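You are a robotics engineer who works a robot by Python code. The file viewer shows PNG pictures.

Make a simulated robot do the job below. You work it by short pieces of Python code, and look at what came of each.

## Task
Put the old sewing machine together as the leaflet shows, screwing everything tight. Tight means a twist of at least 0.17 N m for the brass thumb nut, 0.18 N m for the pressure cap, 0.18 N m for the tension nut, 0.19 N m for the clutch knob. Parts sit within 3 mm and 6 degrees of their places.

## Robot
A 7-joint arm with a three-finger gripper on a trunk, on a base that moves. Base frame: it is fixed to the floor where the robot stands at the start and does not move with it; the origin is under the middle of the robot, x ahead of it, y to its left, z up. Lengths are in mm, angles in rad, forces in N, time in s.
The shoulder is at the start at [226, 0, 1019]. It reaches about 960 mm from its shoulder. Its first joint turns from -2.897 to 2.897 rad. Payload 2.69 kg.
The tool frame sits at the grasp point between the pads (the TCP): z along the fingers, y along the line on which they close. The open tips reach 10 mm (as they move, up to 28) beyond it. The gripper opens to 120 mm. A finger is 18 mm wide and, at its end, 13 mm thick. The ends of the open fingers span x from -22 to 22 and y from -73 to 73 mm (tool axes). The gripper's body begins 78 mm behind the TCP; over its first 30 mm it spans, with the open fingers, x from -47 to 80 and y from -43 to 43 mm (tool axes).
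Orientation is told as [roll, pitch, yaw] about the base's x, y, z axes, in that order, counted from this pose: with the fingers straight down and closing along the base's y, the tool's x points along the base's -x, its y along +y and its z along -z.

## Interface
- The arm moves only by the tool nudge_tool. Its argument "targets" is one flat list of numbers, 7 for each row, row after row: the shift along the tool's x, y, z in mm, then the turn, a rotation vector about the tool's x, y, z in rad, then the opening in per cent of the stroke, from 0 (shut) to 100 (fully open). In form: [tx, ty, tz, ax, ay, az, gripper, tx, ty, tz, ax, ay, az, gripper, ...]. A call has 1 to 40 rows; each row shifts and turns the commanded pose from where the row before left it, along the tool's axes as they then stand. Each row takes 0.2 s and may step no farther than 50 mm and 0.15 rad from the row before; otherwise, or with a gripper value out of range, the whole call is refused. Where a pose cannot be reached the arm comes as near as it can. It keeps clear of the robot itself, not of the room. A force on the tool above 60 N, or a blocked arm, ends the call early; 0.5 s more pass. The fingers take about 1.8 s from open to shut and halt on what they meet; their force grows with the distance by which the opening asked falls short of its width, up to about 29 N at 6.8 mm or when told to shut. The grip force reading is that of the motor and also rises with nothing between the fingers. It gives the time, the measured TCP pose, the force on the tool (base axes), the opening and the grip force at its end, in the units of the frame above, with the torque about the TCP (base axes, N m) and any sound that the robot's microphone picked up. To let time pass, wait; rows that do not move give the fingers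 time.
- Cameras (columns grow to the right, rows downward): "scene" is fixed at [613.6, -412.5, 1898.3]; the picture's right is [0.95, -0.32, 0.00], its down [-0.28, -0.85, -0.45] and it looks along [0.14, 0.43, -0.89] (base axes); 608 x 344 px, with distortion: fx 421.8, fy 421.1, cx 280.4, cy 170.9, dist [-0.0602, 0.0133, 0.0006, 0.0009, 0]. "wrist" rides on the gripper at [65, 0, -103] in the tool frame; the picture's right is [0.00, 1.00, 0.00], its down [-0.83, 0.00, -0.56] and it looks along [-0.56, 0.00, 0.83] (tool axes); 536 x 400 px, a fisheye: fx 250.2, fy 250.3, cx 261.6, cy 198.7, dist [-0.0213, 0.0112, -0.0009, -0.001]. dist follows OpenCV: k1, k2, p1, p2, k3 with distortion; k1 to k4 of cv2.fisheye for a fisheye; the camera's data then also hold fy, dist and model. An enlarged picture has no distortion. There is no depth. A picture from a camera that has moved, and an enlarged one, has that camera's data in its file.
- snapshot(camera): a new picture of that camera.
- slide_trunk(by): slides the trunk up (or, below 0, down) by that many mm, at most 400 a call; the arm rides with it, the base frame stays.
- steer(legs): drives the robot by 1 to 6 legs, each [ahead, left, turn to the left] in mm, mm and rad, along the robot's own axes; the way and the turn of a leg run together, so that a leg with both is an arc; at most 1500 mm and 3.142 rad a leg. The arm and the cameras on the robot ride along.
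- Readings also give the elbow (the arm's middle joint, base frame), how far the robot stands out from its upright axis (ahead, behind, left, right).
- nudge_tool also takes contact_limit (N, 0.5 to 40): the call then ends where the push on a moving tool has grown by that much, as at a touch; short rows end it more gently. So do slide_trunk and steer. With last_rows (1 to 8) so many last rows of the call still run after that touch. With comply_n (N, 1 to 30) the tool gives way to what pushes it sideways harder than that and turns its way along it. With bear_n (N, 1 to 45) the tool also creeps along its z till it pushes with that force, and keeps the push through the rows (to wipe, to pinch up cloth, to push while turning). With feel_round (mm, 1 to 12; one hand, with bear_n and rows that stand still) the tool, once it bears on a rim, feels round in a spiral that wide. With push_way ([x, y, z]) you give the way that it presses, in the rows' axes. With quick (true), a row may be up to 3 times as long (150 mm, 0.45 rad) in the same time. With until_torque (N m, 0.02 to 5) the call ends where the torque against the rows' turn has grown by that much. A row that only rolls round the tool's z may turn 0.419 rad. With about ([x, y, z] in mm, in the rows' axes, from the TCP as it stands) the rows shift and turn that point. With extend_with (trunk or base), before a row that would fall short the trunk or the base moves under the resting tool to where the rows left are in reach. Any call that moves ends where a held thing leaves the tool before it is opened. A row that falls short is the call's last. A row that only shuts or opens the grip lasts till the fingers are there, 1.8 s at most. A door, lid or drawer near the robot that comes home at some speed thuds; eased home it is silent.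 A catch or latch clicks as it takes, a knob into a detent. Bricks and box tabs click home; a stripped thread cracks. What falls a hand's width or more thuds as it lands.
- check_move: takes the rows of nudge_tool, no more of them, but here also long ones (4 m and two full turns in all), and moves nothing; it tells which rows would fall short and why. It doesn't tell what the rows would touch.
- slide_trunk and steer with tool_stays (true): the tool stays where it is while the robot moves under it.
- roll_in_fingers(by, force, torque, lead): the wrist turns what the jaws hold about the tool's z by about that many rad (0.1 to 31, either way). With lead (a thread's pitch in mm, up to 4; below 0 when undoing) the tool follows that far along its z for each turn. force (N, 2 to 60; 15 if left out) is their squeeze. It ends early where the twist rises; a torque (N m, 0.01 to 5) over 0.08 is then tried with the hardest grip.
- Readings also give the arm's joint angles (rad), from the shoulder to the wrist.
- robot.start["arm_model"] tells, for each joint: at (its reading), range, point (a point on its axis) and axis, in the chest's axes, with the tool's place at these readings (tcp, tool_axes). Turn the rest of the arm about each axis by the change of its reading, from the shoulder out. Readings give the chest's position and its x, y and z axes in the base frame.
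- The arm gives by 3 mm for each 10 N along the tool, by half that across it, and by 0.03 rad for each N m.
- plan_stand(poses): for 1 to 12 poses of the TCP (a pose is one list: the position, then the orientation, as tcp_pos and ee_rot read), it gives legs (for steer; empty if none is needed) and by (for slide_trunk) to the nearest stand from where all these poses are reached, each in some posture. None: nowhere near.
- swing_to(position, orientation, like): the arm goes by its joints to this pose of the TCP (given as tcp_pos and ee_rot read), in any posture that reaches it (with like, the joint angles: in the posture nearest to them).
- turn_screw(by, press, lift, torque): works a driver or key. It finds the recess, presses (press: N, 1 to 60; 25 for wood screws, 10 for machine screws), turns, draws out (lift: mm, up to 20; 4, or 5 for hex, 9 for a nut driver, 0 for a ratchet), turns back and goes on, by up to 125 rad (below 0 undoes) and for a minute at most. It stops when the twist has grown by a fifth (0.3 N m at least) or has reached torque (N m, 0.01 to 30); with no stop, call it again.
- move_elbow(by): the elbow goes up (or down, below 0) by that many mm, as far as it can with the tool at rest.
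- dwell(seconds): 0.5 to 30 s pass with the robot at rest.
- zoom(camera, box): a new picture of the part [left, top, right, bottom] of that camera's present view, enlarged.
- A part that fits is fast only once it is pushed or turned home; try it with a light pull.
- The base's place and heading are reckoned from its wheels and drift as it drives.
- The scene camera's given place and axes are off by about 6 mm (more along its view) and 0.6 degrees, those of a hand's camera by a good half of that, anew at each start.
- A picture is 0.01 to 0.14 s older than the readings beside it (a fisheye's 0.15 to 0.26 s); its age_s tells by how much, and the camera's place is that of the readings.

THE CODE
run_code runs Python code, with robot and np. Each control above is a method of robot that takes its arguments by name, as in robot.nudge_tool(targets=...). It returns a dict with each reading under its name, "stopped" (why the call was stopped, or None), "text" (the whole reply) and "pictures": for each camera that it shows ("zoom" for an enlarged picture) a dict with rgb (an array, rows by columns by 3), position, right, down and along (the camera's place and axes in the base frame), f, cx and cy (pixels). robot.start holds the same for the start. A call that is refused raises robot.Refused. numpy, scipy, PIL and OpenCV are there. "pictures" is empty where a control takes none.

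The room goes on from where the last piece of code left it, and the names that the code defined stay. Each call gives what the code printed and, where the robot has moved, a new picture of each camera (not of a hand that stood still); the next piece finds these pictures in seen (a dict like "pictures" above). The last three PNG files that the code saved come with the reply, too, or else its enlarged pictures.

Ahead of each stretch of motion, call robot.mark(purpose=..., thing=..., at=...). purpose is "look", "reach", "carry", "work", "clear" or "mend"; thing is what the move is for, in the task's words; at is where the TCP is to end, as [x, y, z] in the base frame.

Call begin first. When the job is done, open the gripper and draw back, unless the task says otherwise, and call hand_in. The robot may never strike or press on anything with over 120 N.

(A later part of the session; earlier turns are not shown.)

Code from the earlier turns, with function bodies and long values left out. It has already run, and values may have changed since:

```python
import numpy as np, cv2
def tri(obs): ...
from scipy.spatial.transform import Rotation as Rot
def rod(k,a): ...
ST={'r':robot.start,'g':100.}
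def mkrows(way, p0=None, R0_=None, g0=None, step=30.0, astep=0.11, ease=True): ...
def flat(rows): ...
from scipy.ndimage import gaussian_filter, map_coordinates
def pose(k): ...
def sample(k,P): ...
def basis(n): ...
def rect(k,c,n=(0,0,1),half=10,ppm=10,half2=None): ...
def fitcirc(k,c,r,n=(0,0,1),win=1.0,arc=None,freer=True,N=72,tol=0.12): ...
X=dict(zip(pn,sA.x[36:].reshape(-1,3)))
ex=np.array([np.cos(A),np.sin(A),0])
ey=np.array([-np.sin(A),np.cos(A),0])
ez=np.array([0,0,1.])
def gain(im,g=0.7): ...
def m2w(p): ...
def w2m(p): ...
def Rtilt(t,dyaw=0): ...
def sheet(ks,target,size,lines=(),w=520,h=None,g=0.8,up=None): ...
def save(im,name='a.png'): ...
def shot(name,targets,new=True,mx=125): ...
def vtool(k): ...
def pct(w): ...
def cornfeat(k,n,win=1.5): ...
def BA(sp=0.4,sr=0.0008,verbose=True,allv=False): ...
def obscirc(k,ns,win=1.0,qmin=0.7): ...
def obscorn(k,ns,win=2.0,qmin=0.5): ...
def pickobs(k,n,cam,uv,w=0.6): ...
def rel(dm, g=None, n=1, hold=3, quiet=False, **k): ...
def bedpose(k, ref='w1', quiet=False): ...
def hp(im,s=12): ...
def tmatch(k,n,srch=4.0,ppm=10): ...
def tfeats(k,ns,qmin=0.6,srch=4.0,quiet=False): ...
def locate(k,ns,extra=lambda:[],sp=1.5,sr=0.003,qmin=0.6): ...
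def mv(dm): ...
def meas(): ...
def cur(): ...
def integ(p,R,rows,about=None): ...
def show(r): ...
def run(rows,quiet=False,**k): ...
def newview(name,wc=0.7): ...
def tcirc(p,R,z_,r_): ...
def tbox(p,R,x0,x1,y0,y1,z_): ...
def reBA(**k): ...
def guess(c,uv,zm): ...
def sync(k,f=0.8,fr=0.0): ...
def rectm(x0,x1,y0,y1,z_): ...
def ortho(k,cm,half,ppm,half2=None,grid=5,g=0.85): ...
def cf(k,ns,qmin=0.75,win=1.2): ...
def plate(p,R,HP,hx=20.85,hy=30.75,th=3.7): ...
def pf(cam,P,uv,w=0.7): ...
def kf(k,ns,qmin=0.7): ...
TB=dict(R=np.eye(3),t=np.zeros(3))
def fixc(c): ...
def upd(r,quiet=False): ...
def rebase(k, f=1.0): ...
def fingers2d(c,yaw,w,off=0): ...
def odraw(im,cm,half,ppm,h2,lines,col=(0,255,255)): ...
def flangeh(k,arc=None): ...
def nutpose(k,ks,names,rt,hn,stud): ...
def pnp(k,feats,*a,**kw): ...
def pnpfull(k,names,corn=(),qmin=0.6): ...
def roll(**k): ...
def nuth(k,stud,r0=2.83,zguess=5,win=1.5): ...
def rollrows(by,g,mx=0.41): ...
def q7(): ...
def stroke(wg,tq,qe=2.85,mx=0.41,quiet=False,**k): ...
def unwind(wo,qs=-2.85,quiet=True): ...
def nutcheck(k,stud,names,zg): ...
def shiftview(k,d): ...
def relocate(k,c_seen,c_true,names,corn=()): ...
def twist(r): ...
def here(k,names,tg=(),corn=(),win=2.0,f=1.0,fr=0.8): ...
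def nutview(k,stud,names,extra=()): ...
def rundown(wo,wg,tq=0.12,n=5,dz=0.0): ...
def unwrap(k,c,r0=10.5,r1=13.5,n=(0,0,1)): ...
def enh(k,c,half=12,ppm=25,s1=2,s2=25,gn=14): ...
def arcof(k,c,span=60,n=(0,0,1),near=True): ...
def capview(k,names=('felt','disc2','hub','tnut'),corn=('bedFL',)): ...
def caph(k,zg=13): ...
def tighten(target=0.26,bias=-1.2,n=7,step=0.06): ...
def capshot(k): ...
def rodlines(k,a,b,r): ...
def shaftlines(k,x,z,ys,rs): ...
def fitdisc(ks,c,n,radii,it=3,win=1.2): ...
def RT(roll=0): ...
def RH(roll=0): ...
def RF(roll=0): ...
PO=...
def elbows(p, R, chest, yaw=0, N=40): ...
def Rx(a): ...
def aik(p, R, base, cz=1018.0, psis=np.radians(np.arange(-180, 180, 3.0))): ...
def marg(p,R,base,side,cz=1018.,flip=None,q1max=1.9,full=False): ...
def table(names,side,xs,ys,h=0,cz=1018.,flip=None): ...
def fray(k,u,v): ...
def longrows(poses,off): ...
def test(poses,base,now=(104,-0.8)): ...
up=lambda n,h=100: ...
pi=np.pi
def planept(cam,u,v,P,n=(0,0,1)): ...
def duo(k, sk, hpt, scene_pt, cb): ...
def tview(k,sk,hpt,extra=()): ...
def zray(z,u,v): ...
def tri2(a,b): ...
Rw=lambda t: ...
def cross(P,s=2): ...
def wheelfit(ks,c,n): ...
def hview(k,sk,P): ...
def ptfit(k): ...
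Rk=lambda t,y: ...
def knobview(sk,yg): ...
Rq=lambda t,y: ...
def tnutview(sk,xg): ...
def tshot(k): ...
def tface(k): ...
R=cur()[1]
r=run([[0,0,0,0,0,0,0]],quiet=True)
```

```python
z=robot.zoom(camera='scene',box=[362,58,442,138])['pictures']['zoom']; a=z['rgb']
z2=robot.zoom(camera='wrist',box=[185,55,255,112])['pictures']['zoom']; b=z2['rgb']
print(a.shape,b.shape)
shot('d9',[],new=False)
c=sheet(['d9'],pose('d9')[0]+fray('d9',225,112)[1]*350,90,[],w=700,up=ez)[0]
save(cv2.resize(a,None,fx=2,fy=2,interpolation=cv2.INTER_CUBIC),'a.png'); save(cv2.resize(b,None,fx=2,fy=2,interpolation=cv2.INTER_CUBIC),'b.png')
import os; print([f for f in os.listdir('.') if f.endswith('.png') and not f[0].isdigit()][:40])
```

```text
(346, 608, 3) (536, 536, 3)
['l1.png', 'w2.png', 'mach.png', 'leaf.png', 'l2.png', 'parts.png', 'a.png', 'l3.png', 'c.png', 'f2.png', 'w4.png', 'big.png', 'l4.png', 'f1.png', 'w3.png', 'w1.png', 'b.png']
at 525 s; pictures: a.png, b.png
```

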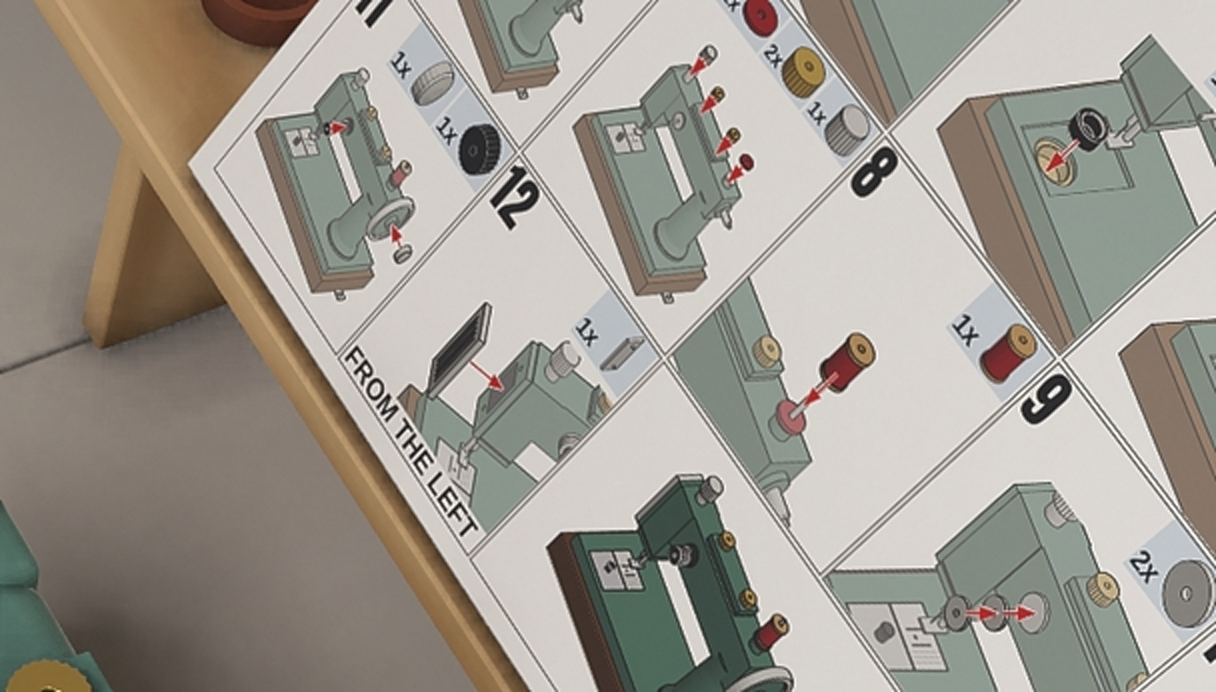

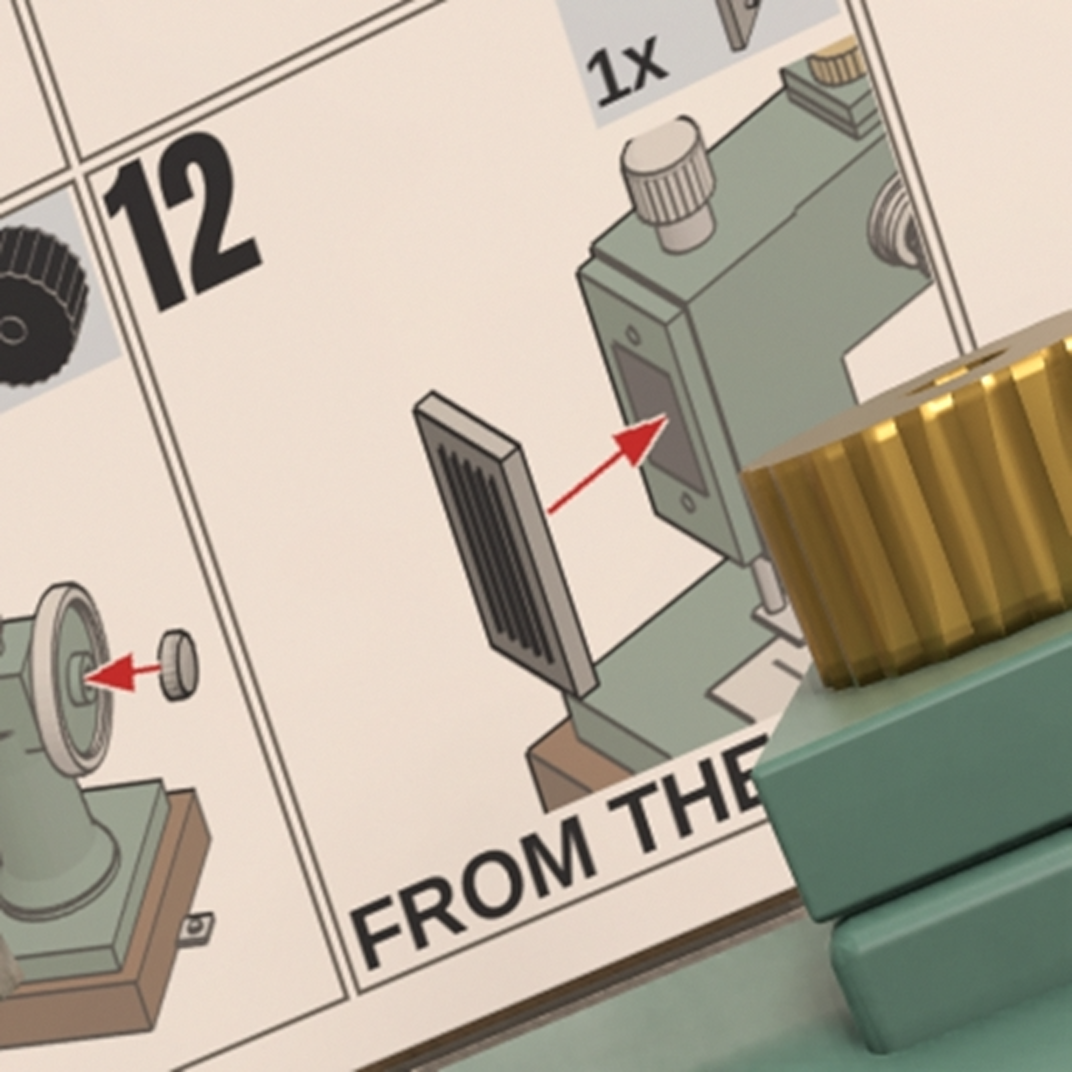

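```python
z2=robot.zoom(camera='wrist',box=[216,40,246,68])['pictures']['zoom']; ic=z2['rgb']
cm=np.array([-160,215,-36.]); P=m2w(cm)
a=np.hstack([sheet([k],P,125,[],w=536)[0] for k in ('e2','o1')]+[ic])
b=np.hstack([sheet([k],P,125,[],w=536)[0] for k in ('j1','m1')]+[sheet(['e3'],m2w([0,146,140]),120,[],w=536)[0]])
save(np.vstack([a,b]),'c.png')
```

```text
at 525 s; pictures: c.png
```

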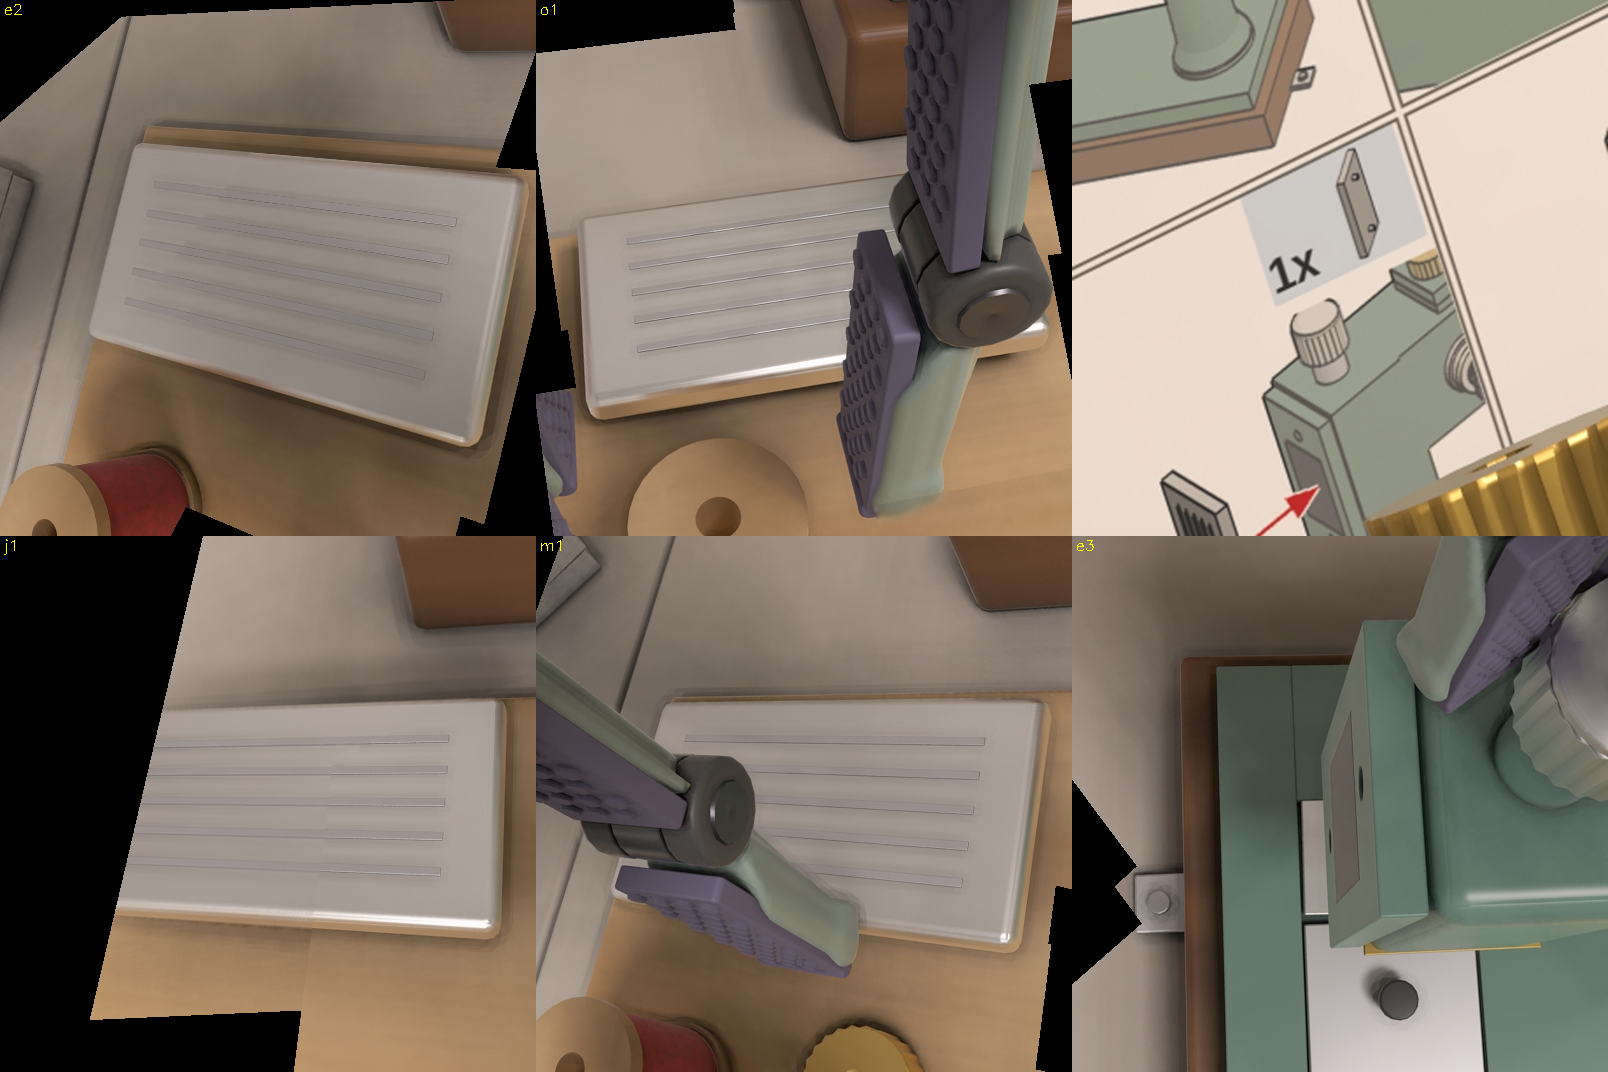

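```python
from scipy.signal import correlate
def ribscore(k1,k2,z):
    ims=[rect(k,m2w([-159,215,z]),(0,0,1),46,8,22).astype(float).mean(2) for k in (k1,k2)]
    m=(ims[0]>5)&(ims[1]>5); d=[np.abs(gaussian_filter(i,1)-gaussian_filter(i,3)) for i in ims]; d=[np.minimum(i,3) for i in d]
    return np.corrcoef(d[0][m],d[1][m])[0,1]
for k1,k2 in (('e2','p1'),('e2','m1'),('e2','o1'),('e1','m1'),('e2','j1')):
    zs=np.arange(-44,-30,0.25); sc=[ribscore(k1,k2,z) for z in zs]; print(k1,k2,zs[np.argmax(sc)],round(max(sc),2))
cm=np.array([-159,215,-38.]); ims=[ortho(k,cm,60,7,36) for k in ('e2','m1','o1','p1')]
save(np.vstack([np.hstack(ims[:2]),np.hstack(ims[2:])]),'a.png')
```

```text
e2 p1 -36.25 0.46
e2 m1 -35.5 0.33
e2 o1 -36.25 0.34
e1 m1 -36.0 0.35
e2 j1 -35.5 0.55
at 525 s; pictures: a.png
```

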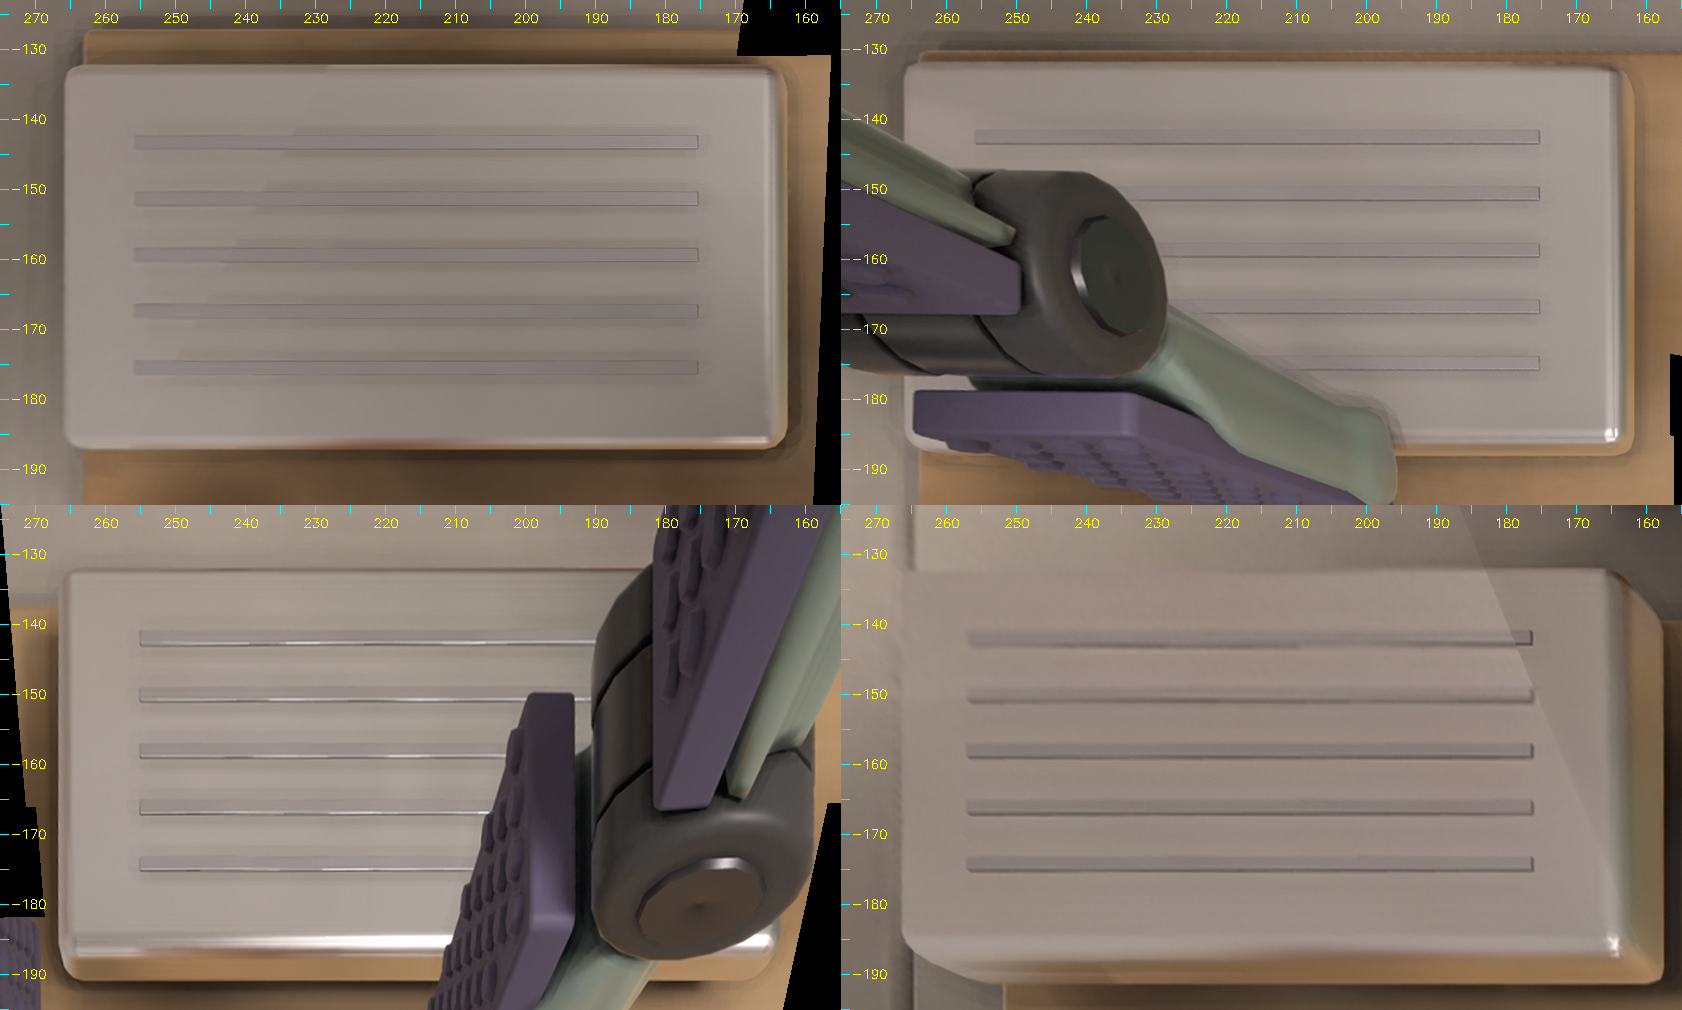

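```python
def plane_img(k,c,e1,e2,h1,h2,ppm,g=0.8):
    a=np.arange(-h1,h1,1/ppm); b=np.arange(-h2,h2,1/ppm); return np.ascontiguousarray(gain(sample(k,c+a[None,:,None]*e1+b[:,None,None]*e2),g).astype(np.uint8))
shot('l7',[(m2w([-28,140,130]),130)],new=False)
r1=sheet(['e3'],m2w([0,146,178]),70,[],w=700); r2=sheet(['m6'],m2w([0,135,182]),80,[],w=700); r3=sheet(['l4'],m2w([-28,140,125]),130,[],w=700,up=ez)
save(np.hstack([r1[0],r2[0],r3[0]]),'b.png')
```

```text
at 525 s; pictures: none, as the robot has not moved
```

View /workdir/runs/start0/b.png

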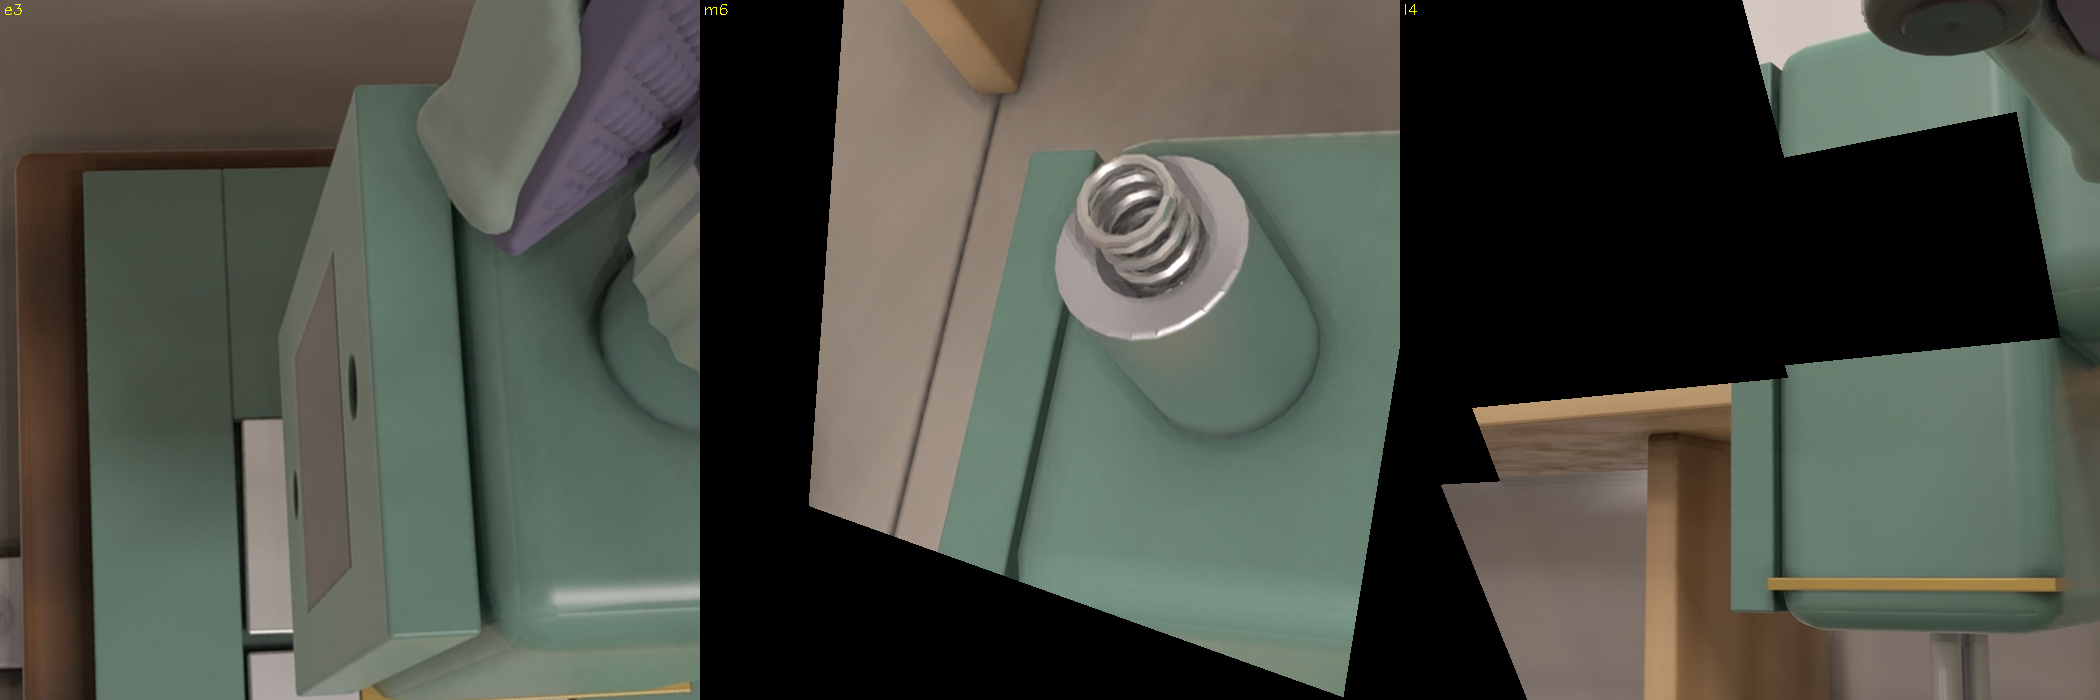

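```python
c1,c2,c3=r1[1][0],r2[1][0],r3[1][0]
x,e=tri([(c1,(355,87)),(c2,(331,152))]); print('top back',w2m(x),e); tb=x
x,e=tri([(c1,(297,694)),(c3,(331,609))]); print('bottom front',w2m(x),e); bf=x
yF=(w2m(tb)[1]+w2m(bf)[1])/2; PF=m2w([0,yF,130])
for n,uv_ in (('top front',(387,635)),('top back',(355,87)),('bottom front',(297,694)),('bottom back',(279,335)),('upper hole',(353,387)),('lower hole',(296,494)),('win tb',(333,252)),('win tf',(351,567)),('win bf',(308,613)),('win bb',(295,358))):
    print(n,w2m(planept(c1,*uv_,PF,ey)))
print(w2m(pose('e3')[0]))
```

```text
top back [ 26.97 144.18 180.64] [0.04 0.04]
bottom front [-28.29 143.85  77.96] [0.22 0.22]
top front [-28.46 144.02 178.22]
top back [ 27.43 144.02 179.39]
bottom front [-28.39 144.02  77.66]
bottom back [ 27.04 144.02  77.27]
upper hole [ -0.69 144.02 163.67]
lower hole [ -0.58 144.02  92.18]
win tb [ 17.75 144.02 152.82]
win tf [-18.74 144.02 152.8 ]
win bf [-18.66 144.02 100.97]
win bb [ 17.59 144.02 101.13]
[-42.79 168.75 354.78]
at 525 s; pictures: none, as the robot has not moved
```

```python
X['face']=m2w([-0.65,144.0,128.6]); X['fplate']=m2w([-159.3,215.0,-36.0])
Rf=lambda t:rod(ex,-t)@Rtilt(0,pi/2); print(np.array([[v@Rf(pi/2)[:,i] for v in (ex,ey,ez)] for i in range(3)]).round(2))
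PO['fp']=(X['fplate']+21.5*ez,Rf(0)); PO['F0']=(X['face']+70*ey,Rf(pi/2)); PO['F1']=(X['face']+31.5*ey,Rf(pi/2))
table(['fp','F0','F1'],1,range(50,251,25),range(300,-101,-50),flip=1)
for b in ((150,100),(175,100),(150,200),(175,50)):
    print(b)
    for n in ('fp','F0','F1'):
        m,q,E,ps=marg(*PO[n],b,1,flip=1,full=True); print('   ',n,'%.2f'%m,None if q is None else q.round(2),None if E is None else E.round(),ps)
```

```text
[[-0. -0.  1.]
 [-1.  0. -0.]
 [ 0. -1. -0.]]
['fp', 'F0', 'F1'] side 1 heading 0 flip 1
y\x     50    75   100   125   150   175   200   225   250
  300  0.48  0.48  0.48  0.41  0.33  0.25  0.17  0.10  0.03
  250  0.48  0.48  0.46  0.38  0.30  0.22  0.14  0.07 -0.01
  200  0.48  0.48  0.45  0.37  0.29  0.21  0.13  0.06 -0.02
  150  0.48  0.48  0.46  0.38  0.30  0.22  0.15  0.07 -0.00
  100  0.35  0.43  0.48  0.42  0.34  0.26  0.19  0.11  0.04
   50 -1.00  0.23  0.32  0.37  0.39  0.32  0.24  0.18  0.11
    0 -1.00 -1.00  0.07  0.18  0.25  0.29  0.32  0.26  0.20
  -50 -1.00 -1.00 -1.00 -1.00  0.01  0.09  0.14  0.17  0.20
 -100 -1.00 -1.00 -1.00 -1.00 -1.00 -1.00 -0.13 -0.04  0.01
(150, 100)
    fp 0.34 [-1.39  1.55  1.5   2.23  1.54  1.64  0.64] [ 473.  448. 1013.] 87.0
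    F0 0.54 [-1.25  1.6   1.81  1.29 -0.13  1.45  1.79] [ 523.  430. 1022.] 102.0
    F1 0.55 [-1.23  1.61  1.81  1.38 -0.14  1.35  1.8 ] [ 527.  428. 1025.] 102.0
(175, 100)
    fp 0.26 [-1.44  1.45  1.45  2.31  1.58  1.74  0.62] [481. 451. 980.] 81.0
    F0 0.55 [-1.32  1.61  1.81  1.39 -0.12  1.42  1.8 ] [ 523.  440. 1025.] 102.0
    F1 0.54 [-1.31  1.62  1.81  1.48 -0.13  1.32  1.81] [ 528.  438. 1028.] 102.0
(150, 200)
    fp 0.29 [-1.15  1.5   1.47  2.28  1.56  1.69  0.35] [555. 513. 996.] 84.0
    F0 0.54 [-1.22  1.63  1.81  1.54 -0.16  1.18  1.82] [ 532.  526. 1029.] 102.0
    F1 0.53 [-1.18  1.63  1.81  1.6  -0.18  1.09  1.84] [ 544.  520. 1031.] 102.0
(175, 50)
    fp 0.32 [-1.55  1.55  1.49  2.25  1.54  1.64  0.78] [ 443.  409. 1013.] 87.0
    F0 0.45 [-1.32  1.54  1.72  1.23 -0.02  1.56  1.72] [ 525.  389. 1002.] 96.00000000000001
    F1 0.55 [-1.31  1.61  1.81  1.35 -0.12  1.46  1.79] [ 527.  389. 1024.] 102.0
at 525 s; pictures: none, as the robot has not moved
```

```python
import inspect
print(ST.keys())
print(cur(), meas())
```

```text
dict_keys(['r', 'g', 'c', 'cmd', 'raw'])
(array([832.98,  42.51, 972.95]), array([[ 0.04,  0.08,  1.  ],
       [-0.37, -0.92,  0.09],
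       [ 0.93, -0.38, -0.01]])) (array([833.67,  42.41, 975.94]), array([[ 0.04,  0.08,  1.  ],
       [-0.36, -0.93,  0.09],
       [ 0.93, -0.36, -0.01]]))
at 525 s; pictures: none, as the robot has not moved
```

```python
print(ST['r']['text'])
print({k:(w2m(v).round(1) if hasattr(v,'shape') and v.shape==(3,) else v) for k,v in X.items()})
print(TB)
```

```text
time_s: 525.4
tcp_pos: [826.2, 57.9, 974.2]
ee_rot: [-1.549, 1.198, 1.688]
force: [1.2, 0.6, 2.7]
mean force: [1.0, -0.26, 2.53]
torque: [-0.28, -0.04, -0.03]
gripper_width: 25.5
grasp_force: 28.7
joint angles: [-1.517, 0.96, 0.777, 1.351, 1.515, 0.705, 1.175]
elbow: [338.0, -185.2, 837.8]
joints allow a turn about the tool's z of: [1.745, -4.189]
trunk travel left (down, up): [-602.0, 11.0]
robot x, y, heading: [72.5, -493.2, -0.0]
stands out: [786.0, 306.0, 590.0, 306.0]
chest position: [197.1, -494.0, 1025.2]
chest axes: [[1.0, 0.0009, 0.0002], [-0.0009, 1.0, 0.0001], [-0.0002, -0.0001, 1.0]]
{'bedBL': array([ 82.4, 174.8,   0. ]), 'bedFL': array([-82.4, 174.9,  -0. ]), 'bedFR': array([ -82.4, -174.8,   -0. ]), 'bobbin': array([-281.2,  139.9,  -43.6]), 'covL': array([-159.3,  124.9,  -38.1]), 'covR': array([-159.3,   35. ,  -38. ]), 'disc1': array([-265.9,   31. ,  -44. ]), 'disc2': array([-281.1,  -24.9,  -42. ]), 'felt': array([  -0.8, -117.8,  203.3]), 'hub': array([-230.3, -211.9,  -28. ]), 'nBL': array([-138.4,    0.8,  -41.9]), 'nBR': array([-138.4,  -61.5,  -42. ]), 'nFL': array([-175.6,    5.6,  -38.4]), 'nFR': array([-175.8,  -55.7,  -38.3]), 'ndot': array([-162.9,  -29.9,  -41.8]), 'nut1': array([ -0.5,  35.3, 208.1]), 'nut2': array([ -0.6, -54.8, 208.2]), 'pin': array([-227.2,  -24.9,   14.8]), 'recBL': array([ 30. , 147.2,   0. ]), 'recFL': array([-72.6, 146.8,   0. ]), 'recFR': array([-72.6,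  82.9,   0. ]), 'sBL': array([-127.5,  -69.5,  -37.8]), 'sBR': array([-127.4, -130.2,  -38.9]), 'sFL': array([-182.7,  -69. ,  -38.9]), 'sFR': array([-182.8, -130.2,  -38.4]), 'sknob': array([-158.8, -104.8,  -31.1]), 'spool': array([  -0.8, -117.8,  243. ]), 'spring': array([-227.2,   30.2,  -21.3]), 'tnut': array([-281.2, -124.9,  -41.9]), 'tspring': array([-283.7,  -81. ,  -43.2]), 'tstud': array([-62.5,  45.1, 152.6]), 'well': array([-43.4, 114.9,  -3.8]), 'race': array([-285.9,  238.6,  -41.3]), 'case': array([-228.4,  -99. ,  -41.4]), 'recBR': array([30.7, 83. , -0. ]), 'raceIn': array([-43.9, 114.7,  -7.2]), 'caseIn': array([-44.1, 113.7,  -5.3]), 'cap': array([ -0.7, 112.2, 220. ]), 'knob': array([-227.2,   85. ,  -42.1]), 'flange': array([-227.2,  -24.9,  -40. ]), 'holder': array([-227.5,   28.6,  -43. ]), 'kFL': array([-187.2,  -74.3,  -41.9]), 'kFR': array([-187.2, -135.6,  -41.9]), 'kBL': array([-131.6,  -74.3,  -41.9]), 'kBR': array([-131.6, -135.6,  -41.9]), 'tube': array([ -0.7, 112.2, 209.1]), 'boss': array([  -0.8, -117.8,  196.3]), 'stud2': array([ -0.6, -54.8, 204.3]), 'stud1': array([ -0.5,  35.3, 204.3]), 'tubeO': array([ -0.7, 112.2, 209.1]), 'bossO': array([  -0.8, -117.8,  196.3]), 'pinF': array([  -0.8, -117.8,  199.3]), 'pinT': array([  -0.8, -117.8,  254.1]), 'tubeB': array([ -0.7, 112.2, 184.3]), 'tback': array([-32.3,  45.1, 152.5]), 'shaftE': array([  -0.9, -186. ,  152.6]), 'shaftT': array([  -0.9, -193.8,  152.6]), 'collar': array([  -0.9, -157.5,  152.6]), 'hold2': array([-227.1,  -24.9,  -43. ]), 'hold1': array([-226.9,   30.3,  -42.6]), 'knobT': array([  -0.9, -199. ,  152.6]), 'hubO': array([-230.3, -211.9,  -28. ]), 'tspringO': array([-283.7,  -81. ,  -43.2]), 'rimI': array([-230.2, -211.8,  -33. ]), 'rimO': array([-230.2, -211.8,  -33.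 ]), 'bedBR': array([  82.4, -174.8,    0. ]), 'wheel': array([  -0.9, -183.5,  152.2]), 'wrim': array([  -0.9, -178.5,  152.2]), 'tnutO': array([-281.2, -124.9,  -41.9]), 'tnutF': array([-65.2,  45.1, 152.6]), 'face': array([ -0.7, 144. , 128.6]), 'fplate': array([-159.3,  215. ,  -36. ])}
{'R': array([[ 1.  ,  0.01,  0.  ],
       [-0.01,  1.  ,  0.  ],
       [ 0.  ,  0.  ,  1.  ]]), 't': array([  8.28, -12.61,   0.  ])}
at 525 s; pictures: none, as the robot has not moved
```

```python
p=robot.snapshot(camera='scene')['pictures']['scene']
z=robot.zoom(camera='scene',box=[200,60,500,230])['pictures']['zoom']
save(cv2.resize(p['rgb'],None,fx=2,fy=2,interpolation=cv2.INTER_CUBIC),'a.png'); save(z['rgb'],'b.png')
import os; print(os.listdir('.'))
```

```text
['l1.png', 'now.json', '.link', 'w2.png', 'mach.png', 'leaf.png', 'l2.png', '.new', 'parts.png', 'a.png', 'l3.png', '.mark', 'c.png', 'f2.png', 'w4.png', '.shown', 'big.png', 'printed.txt', 'l4.png', 'pics', 'f1.png', 'w3.png', 'w1.png', 'b.png']
at 525 s; pictures: a.png, b.png
```

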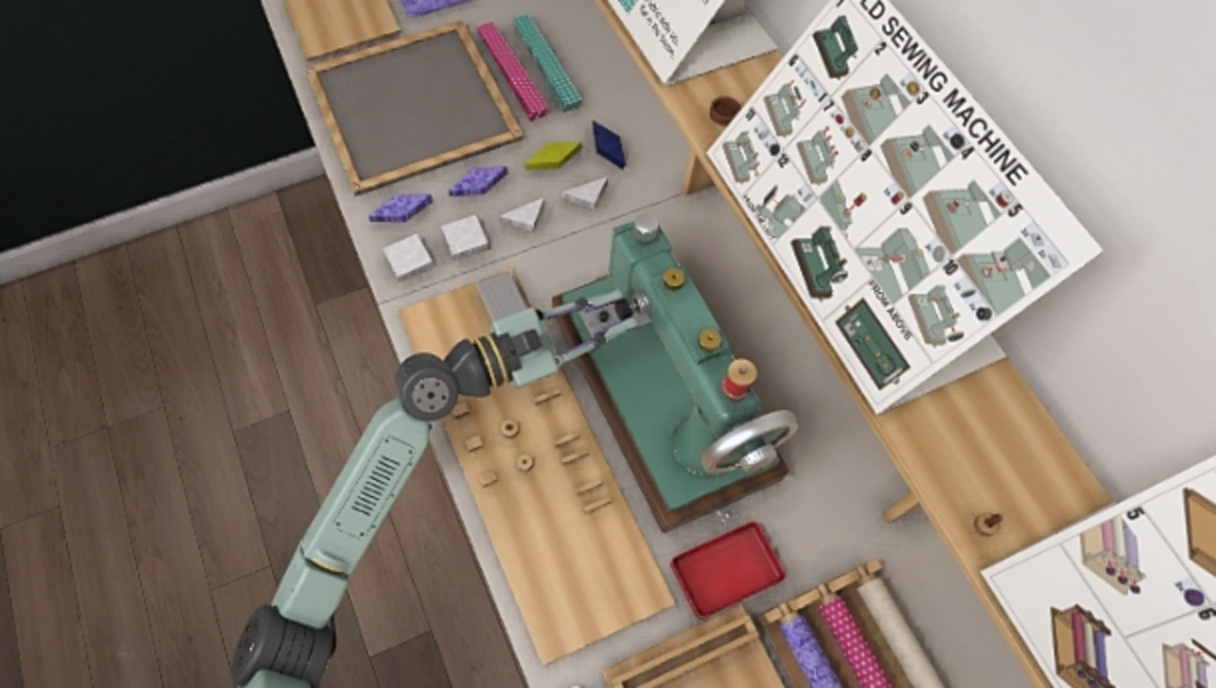

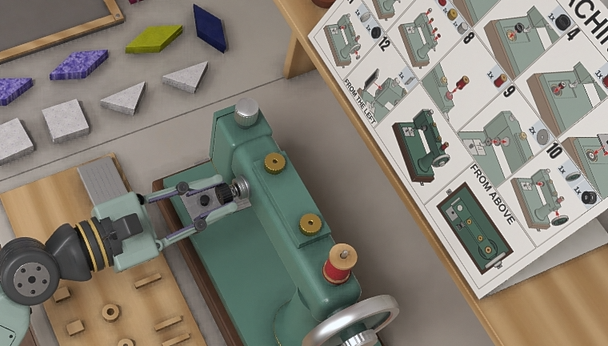

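```python
z=robot.zoom(camera='scene',box=[355,72,425,130])['pictures']['zoom']
im=cv2.resize(z['rgb'],None,fx=2,fy=2,interpolation=cv2.INTER_CUBIC)
M=cv2.getRotationMatrix2D((im.shape[1]/2,im.shape[0]/2),48,1.0)
save(cv2.warpAffine(im,M,(im.shape[1],im.shape[0])),'c.png')
print(im.shape)
print(PO.keys())
```

```text
(692, 1216, 3)
dict_keys(['d2', 'd1', 'tn', 'hub', 'kn', 'T0', 'T1', 'H0', 'H1', 'fp', 'F0', 'F1', 'ts'])
at 525 s; pictures: c.png
```

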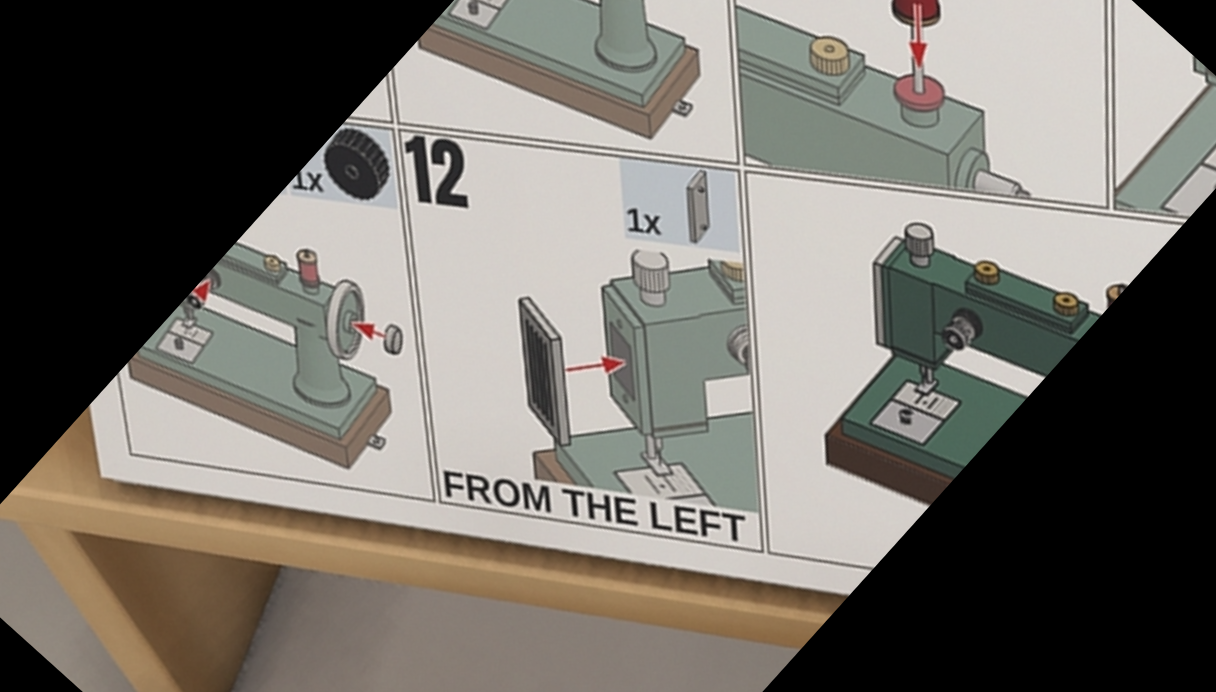

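View /workdir/runs/start0/leaf.png

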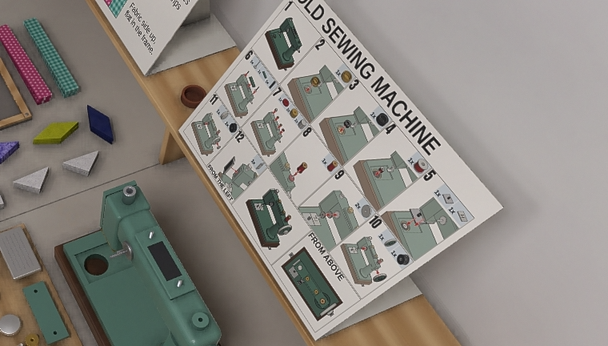

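```python
for n in ('fp','F0','F1'): print(n,w2m(PO[n][0]).round(1),np.array([[v@PO[n][1][:,i] for v in (ex,ey,ez)] for i in range(3)]).round(2).tolist())
table(['fp','F0','F1'],1,[50,75,100,125,150,175],[-50,0,50,100,150,200,250])
for y in (45,80,120,160,215):
    for z in (60,100):
        P=m2w([-165,y,z])
        try:
            o=[marg(P,Rf(0),b,1,1018.,None,True) for b in ((78,-508,0),(95,-300,0),(110,-100,0),(125,100,0))]
            print(y,z,[ (round(a[0],2),round(a[3])) for a in o], o[0][1].round(2))
        except Exception as e: print(y,z,e)
```

```text
fp [-159.3  215.   -14.5] [[-0.0, -1.0, 0.0], [-1.0, 0.0, 0.0], [0.0, 0.0, -1.0]]
F0 [ -0.6 214.  128.6] [[-0.0, -0.0, 1.0], [-1.0, 0.0, -0.0], [0.0, -1.0, -0.0]]
F1 [ -0.7 175.5 128.6] [[-0.0, -0.0, 1.0], [-1.0, 0.0, -0.0], [0.0, -1.0, -0.0]]
['fp', 'F0', 'F1'] side 1 heading 0 flip None
y\x     50    75   100   125   150   175
  -50 -1.00 -1.00 -1.00 -1.00  0.01  0.09
    0 -1.00 -1.00  0.07  0.18  0.25  0.29
   50 -1.00  0.23  0.32  0.37  0.39  0.32
  100  0.35  0.43  0.48  0.42  0.34  0.26
  150  0.48  0.48  0.46  0.38  0.30  0.22
  200  0.48  0.48  0.45  0.37  0.29  0.21
  250  0.48  0.48  0.46  0.38  0.30  0.22
45 60 invalid index to scalar variable.
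45 100 invalid index to scalar variable.
80 60 'int' object is not subscriptable
80 100 'int' object is not subscriptable
120 60 'int' object is not subscriptable
120 100 'int' object is not subscriptable
160 60 'int' object is not subscriptable
160 100 'int' object is not subscriptable
215 60 'int' object is not subscriptable
215 100 'int' object is not subscriptable
at 525 s; pictures: none, as the robot has not moved
```

```python
p0,R0c=meas()
def slerp(Ra,Rb,f): return Ra@Rot.from_rotvec(Rot.from_matrix(Ra.T@Rb).as_rotvec()*f).as_matrix()
def mg(P,R,b):
    o=marg(P,R,b,1,1025.,None,True)
    return o if isinstance(o,tuple) else (-1,np.zeros(7),np.zeros(3),0)
bases=[(78+(100-78)*f,-508+(120+508)*f,0) for f in np.linspace(0,1,7)]
print(np.degrees(np.linalg.norm(Rot.from_matrix(R0c.T@Rf(0)).as_rotvec())))
for f in (0.2,0.3,0.4,0.5,0.6):
    for Pm in ([-150,50,150],[-150,80,140],[-150,100,130],[-170,80,140],[-170,110,130]):
        R=slerp(R0c,Rf(0),f); o=[mg(m2w(Pm),R,b) for b in bases]
        print(f,Pm,[round(float(a[0]),2) for a in o],'tz',np.array([v@R[:,2] for v in (ex,ey,ez)]).round(2))
```

```text
108.19028554290837
0.2 [-150, 50, 150] [-1.0, -1.0, -1.0, -1.0, -1.0, -1.0, -1.0] tz [ 0.94 -0.16 -0.29]
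0.2 [-150, 80, 140] [-1.0, -1.0, -1.0, -1.0, -1.0, -1.0, -1.0] tz [ 0.94 -0.16 -0.29]
0.2 [-150, 100, 130] [-1.0, -1.0, -1.0, -1.0, -1.0, -1.0, -1.0] tz [ 0.94 -0.16 -0.29]
0.2 [-170, 80, 140] [-1.0, -1.0, -1.0, -1.0, -1.0, -1.0, -1.0] tz [ 0.94 -0.16 -0.29]
0.2 [-170, 110, 130] [-1.0, -1.0, -1.0, -1.0, -1.0, -1.0, -1.0] tz [ 0.94 -0.16 -0.29]
0.3 [-150, 50, 150] [-1.0, -1.0, -1.0, -1.0, -1.0, -1.0, -1.0] tz [ 0.88 -0.21 -0.43]
0.3 [-150, 80, 140] [-1.0, -1.0, -1.0, -1.0, -1.0, -1.0, -1.0] tz [ 0.88 -0.21 -0.43]
0.3 [-150, 100, 130] [-1.0, -1.0, -1.0, -1.0, -1.0, -1.0, -1.0] tz [ 0.88 -0.21 -0.43]
0.3 [-170, 80, 140] [-1.0, -1.0, -1.0, -1.0, -1.0, -1.0, -1.0] tz [ 0.88 -0.21 -0.43]
0.3 [-170, 110, 130] [-1.0, -1.0, -1.0, -1.0, -1.0, -1.0, -1.0] tz [ 0.88 -0.21 -0.43]
0.4 [-150, 50, 150] [-1.0, -1.0, -1.0, -1.0, -1.0, -1.0, -1.0] tz [ 0.79 -0.24 -0.56]
0.4 [-150, 80, 140] [-1.0, -1.0, -1.0, -1.0, -1.0, -1.0, -1.0] tz [ 0.79 -0.24 -0.56]
0.4 [-150, 100, 130] [-1.0, -1.0, -1.0, -1.0, -1.0, -1.0, -1.0] tz [ 0.79 -0.24 -0.56]
0.4 [-170, 80, 140] [-1.0, -1.0, -1.0, -1.0, -1.0, -1.0, -1.0] tz [ 0.79 -0.24 -0.56]
0.4 [-170, 110, 130] [-1.0, -1.0, -1.0, -1.0, -1.0, -1.0, -1.0] tz [ 0.79 -0.24 -0.56]
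0.5 [-150, 50, 150] [-1.0, -1.0, -1.0, -1.0, -1.0, -1.0, -1.0] tz [ 0.68 -0.25 -0.69]
0.5 [-150, 80, 140] [-1.0, -1.0, -1.0, -1.0, -1.0, -1.0, -1.0] tz [ 0.68 -0.25 -0.69]
0.5 [-150, 100, 130] [-1.0, -1.0, -1.0, -1.0, -1.0, -1.0, -1.0] tz [ 0.68 -0.25 -0.69]
0.5 [-170, 80, 140] [-1.0, -1.0, -1.0, -1.0, -1.0, -1.0, -1.0] tz [ 0.68 -0.25 -0.69]
0.5 [-170, 110, 130] [-1.0, -1.0, -1.0, -1.0, -1.0, -1.0, -1.0] tz [ 0.68 -0.25 -0.69]
0.6 [-150, 50, 150] [-1.0, -1.0, -1.0, -1.0, -1.0, -1.0, -1.0] tz [ 0.56 -0.24 -0.79]
0.6 [-150, 80, 140] [-1.0, -1.0, -1.0, -1.0, -1.0, -1.0, -1.0] tz [ 0.56 -0.24 -0.79]
0.6 [-150, 100, 130] [-1.0, -1.0, -1.0, -1.0, -1.0, -1.0, -1.0] tz [ 0.56 -0.24 -0.79]
0.6 [-170, 80, 140] [-1.0, -1.0, -1.0, -1.0, -1.0, -1.0, -1.0] tz [ 0.56 -0.24 -0.79]
0.6 [-170, 110, 130] [-1.0, -1.0, -1.0, -1.0, -1.0, -1.0, -1.0] tz [ 0.56 -0.24 -0.79]
at 525 s; pictures: none, as the robot has not moved
```

```python
def mg(P,R,b): return marg(P,R,b,1,1025.,None,full=True)
for f in (0.2,0.3,0.4,0.5,0.6,0.7):
    for Pm in ([-150,50,150],[-150,80,140],[-150,110,130],[-170,80,140],[-170,110,130]):
        R=slerp(R0c,Rf(0),f); o=[mg(m2w(Pm),R,b) for b in bases]
        print(f,Pm,[round(float(a[0]),2) for a in o],'tz',np.array([v@R[:,2] for v in (ex,ey,ez)]).round(2))
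```

```text
0.2 [-150, 50, 150] [0.68, 0.65, 0.48, 0.2, -0.02, -0.14, -0.14] tz [ 0.94 -0.16 -0.29]
0.2 [-150, 80, 140] [0.68, 0.65, 0.57, 0.27, 0.03, -0.13, -0.17] tz [ 0.94 -0.16 -0.29]
0.2 [-150, 110, 130] [0.64, 0.65, 0.63, 0.34, 0.08, -0.11, -0.18] tz [ 0.94 -0.16 -0.29]
0.2 [-170, 80, 140] [0.66, 0.61, 0.53, 0.23, -0.02, -0.19, -0.23] tz [ 0.94 -0.16 -0.29]
0.2 [-170, 110, 130] [0.66, 0.62, 0.61, 0.3, 0.04, -0.16, -0.24] tz [ 0.94 -0.16 -0.29]
0.3 [-150, 50, 150] [0.62, 0.58, 0.55, 0.27, 0.05, -0.08, -0.1] tz [ 0.88 -0.21 -0.43]
0.3 [-150, 80, 140] [0.64, 0.58, 0.55, 0.34, 0.1, -0.07, -0.12] tz [ 0.88 -0.21 -0.43]
0.3 [-150, 110, 130] [0.5, 0.59, 0.57, 0.41, 0.15, -0.05, -0.14] tz [ 0.88 -0.21 -0.43]
0.3 [-170, 80, 140] [0.6, 0.55, 0.53, 0.29, 0.05, -0.13, -0.18] tz [ 0.88 -0.21 -0.43]
0.3 [-170, 110, 130] [0.57, 0.56, 0.52, 0.36, 0.1, -0.1, -0.2] tz [ 0.88 -0.21 -0.43]
0.4 [-150, 50, 150] [0.59, 0.54, 0.51, 0.36, 0.14, 0.0, -0.03] tz [ 0.79 -0.24 -0.56]
0.4 [-150, 80, 140] [0.56, 0.55, 0.5, 0.42, 0.18, 0.01, -0.05] tz [ 0.79 -0.24 -0.56]
0.4 [-150, 110, 130] [0.32, 0.55, 0.51, 0.48, 0.22, 0.03, -0.06] tz [ 0.79 -0.24 -0.56]
0.4 [-170, 80, 140] [0.57, 0.5, 0.48, 0.37, 0.13, -0.04, -0.11] tz [ 0.79 -0.24 -0.56]
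0.4 [-170, 110, 130] [0.41, 0.51, 0.47, 0.44, 0.18, -0.02, -0.12] tz [ 0.79 -0.24 -0.56]
0.5 [-150, 50, 150] [0.58, 0.51, 0.48, 0.45, 0.23, 0.1, 0.07] tz [ 0.68 -0.25 -0.69]
0.5 [-150, 80, 140] [0.4, 0.52, 0.49, 0.48, 0.27, 0.11, 0.05] tz [ 0.68 -0.25 -0.69]
0.5 [-150, 110, 130] [0.02, 0.52, 0.48, 0.47, 0.31, 0.13, 0.03] tz [ 0.68 -0.25 -0.69]
0.5 [-170, 80, 140] [0.49, 0.47, 0.44, 0.45, 0.22, 0.05, -0.01] tz [ 0.68 -0.25 -0.69]
0.5 [-170, 110, 130] [0.22, 0.49, 0.44, 0.43, 0.26, 0.07, -0.02] tz [ 0.68 -0.25 -0.69]
0.6 [-150, 50, 150] [0.46, 0.5, 0.47, 0.49, 0.34, 0.21, 0.18] tz [ 0.56 -0.24 -0.79]
0.6 [-150, 80, 140] [0.19, 0.52, 0.47, 0.47, 0.37, 0.22, 0.16] tz [ 0.56 -0.24 -0.79]
0.6 [-150, 110, 130] [-1.0, 0.53, 0.48, 0.47, 0.4, 0.23, 0.14] tz [ 0.56 -0.24 -0.79]
0.6 [-170, 80, 140] [0.33, 0.48, 0.43, 0.45, 0.31, 0.16, 0.1] tz [ 0.56 -0.24 -0.79]
0.6 [-170, 110, 130] [-1.0, 0.49, 0.43, 0.43, 0.35, 0.17, 0.08] tz [ 0.56 -0.24 -0.79]
0.7 [-150, 50, 150] [0.28, 0.52, 0.48, 0.51, 0.44, 0.33, 0.3] tz [ 0.42 -0.21 -0.88]
0.7 [-150, 80, 140] [-1.0, 0.51, 0.49, 0.5, 0.47, 0.33, 0.28] tz [ 0.42 -0.21 -0.88]
0.7 [-150, 110, 130] [-1.0, 0.5, 0.49, 0.47, 0.5, 0.34, 0.26] tz [ 0.42 -0.21 -0.88]
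0.7 [-170, 80, 140] [0.12, 0.5, 0.45, 0.46, 0.41, 0.27, 0.22] tz [ 0.42 -0.21 -0.88]
0.7 [-170, 110, 130] [-1.0, 0.5, 0.45, 0.43, 0.44, 0.28, 0.2] tz [ 0.42 -0.21 -0.88]
at 525 s; pictures: none, as the robot has not moved
```

```python
pc,Rc_=cur()
Rh=slerp(Rc_,Rf(0),0.68); Ph=m2w([-150,48,140])
way=[(pc-32*Rc_[:,2],Rc_,pct(36),16),(m2w([-132,46,150]),slerp(Rc_,Rf(0),0.15),pct(36)),(Ph,Rh,pct(70))]
rows=mkrows(way,g0=pct(36),astep=0.12)
rows=np.vstack([[0,0,0,0,0,0,pct(36)],rows,[[0,0,0,0,0,0,rows[-1,6]]]*2])
print(rows.round(2))
t=robot.check_move(targets=flat(rows))['text']; print(t)
```

```text
[[  0.     0.     0.     0.     0.     0.    30.42]
 [  0.    -0.    -8.56   0.     0.     0.    30.42]
 [ -0.     0.   -15.57   0.     0.     0.    30.42]
 [ -0.96  -0.04 -11.48  -0.04  -0.03   0.03  30.42]
 [ -2.14   0.27  -7.24  -0.08  -0.06   0.06  30.42]
 [ -2.42   0.97  -6.64  -0.08  -0.06   0.06  58.75]
 [ -1.39   0.84  -1.8   -0.08  -0.06   0.06  58.75]
 [ -1.44   1.06  -1.64  -0.08  -0.06   0.06  58.75]
 [ -1.46   1.28  -1.46  -0.08  -0.06   0.06  58.75]
 [ -1.46   1.47  -1.26  -0.08  -0.06   0.06  58.75]
 [ -1.43   1.65  -1.04  -0.08  -0.06   0.06  58.75]
 [ -1.39   1.81  -0.82  -0.08  -0.06   0.06  58.75]
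 [ -1.32   1.95  -0.58  -0.08  -0.06   0.06  58.75]
 [ -1.23   2.06  -0.34  -0.08  -0.06   0.06  58.75]
 [ -0.5    0.97  -0.04  -0.04  -0.03   0.03  58.75]
 [  0.     0.     0.     0.     0.     0.    58.75]
 [  0.     0.     0.     0.     0.     0.    58.75]]
every row is in reach
at 525 s; pictures: scene, wrist
```

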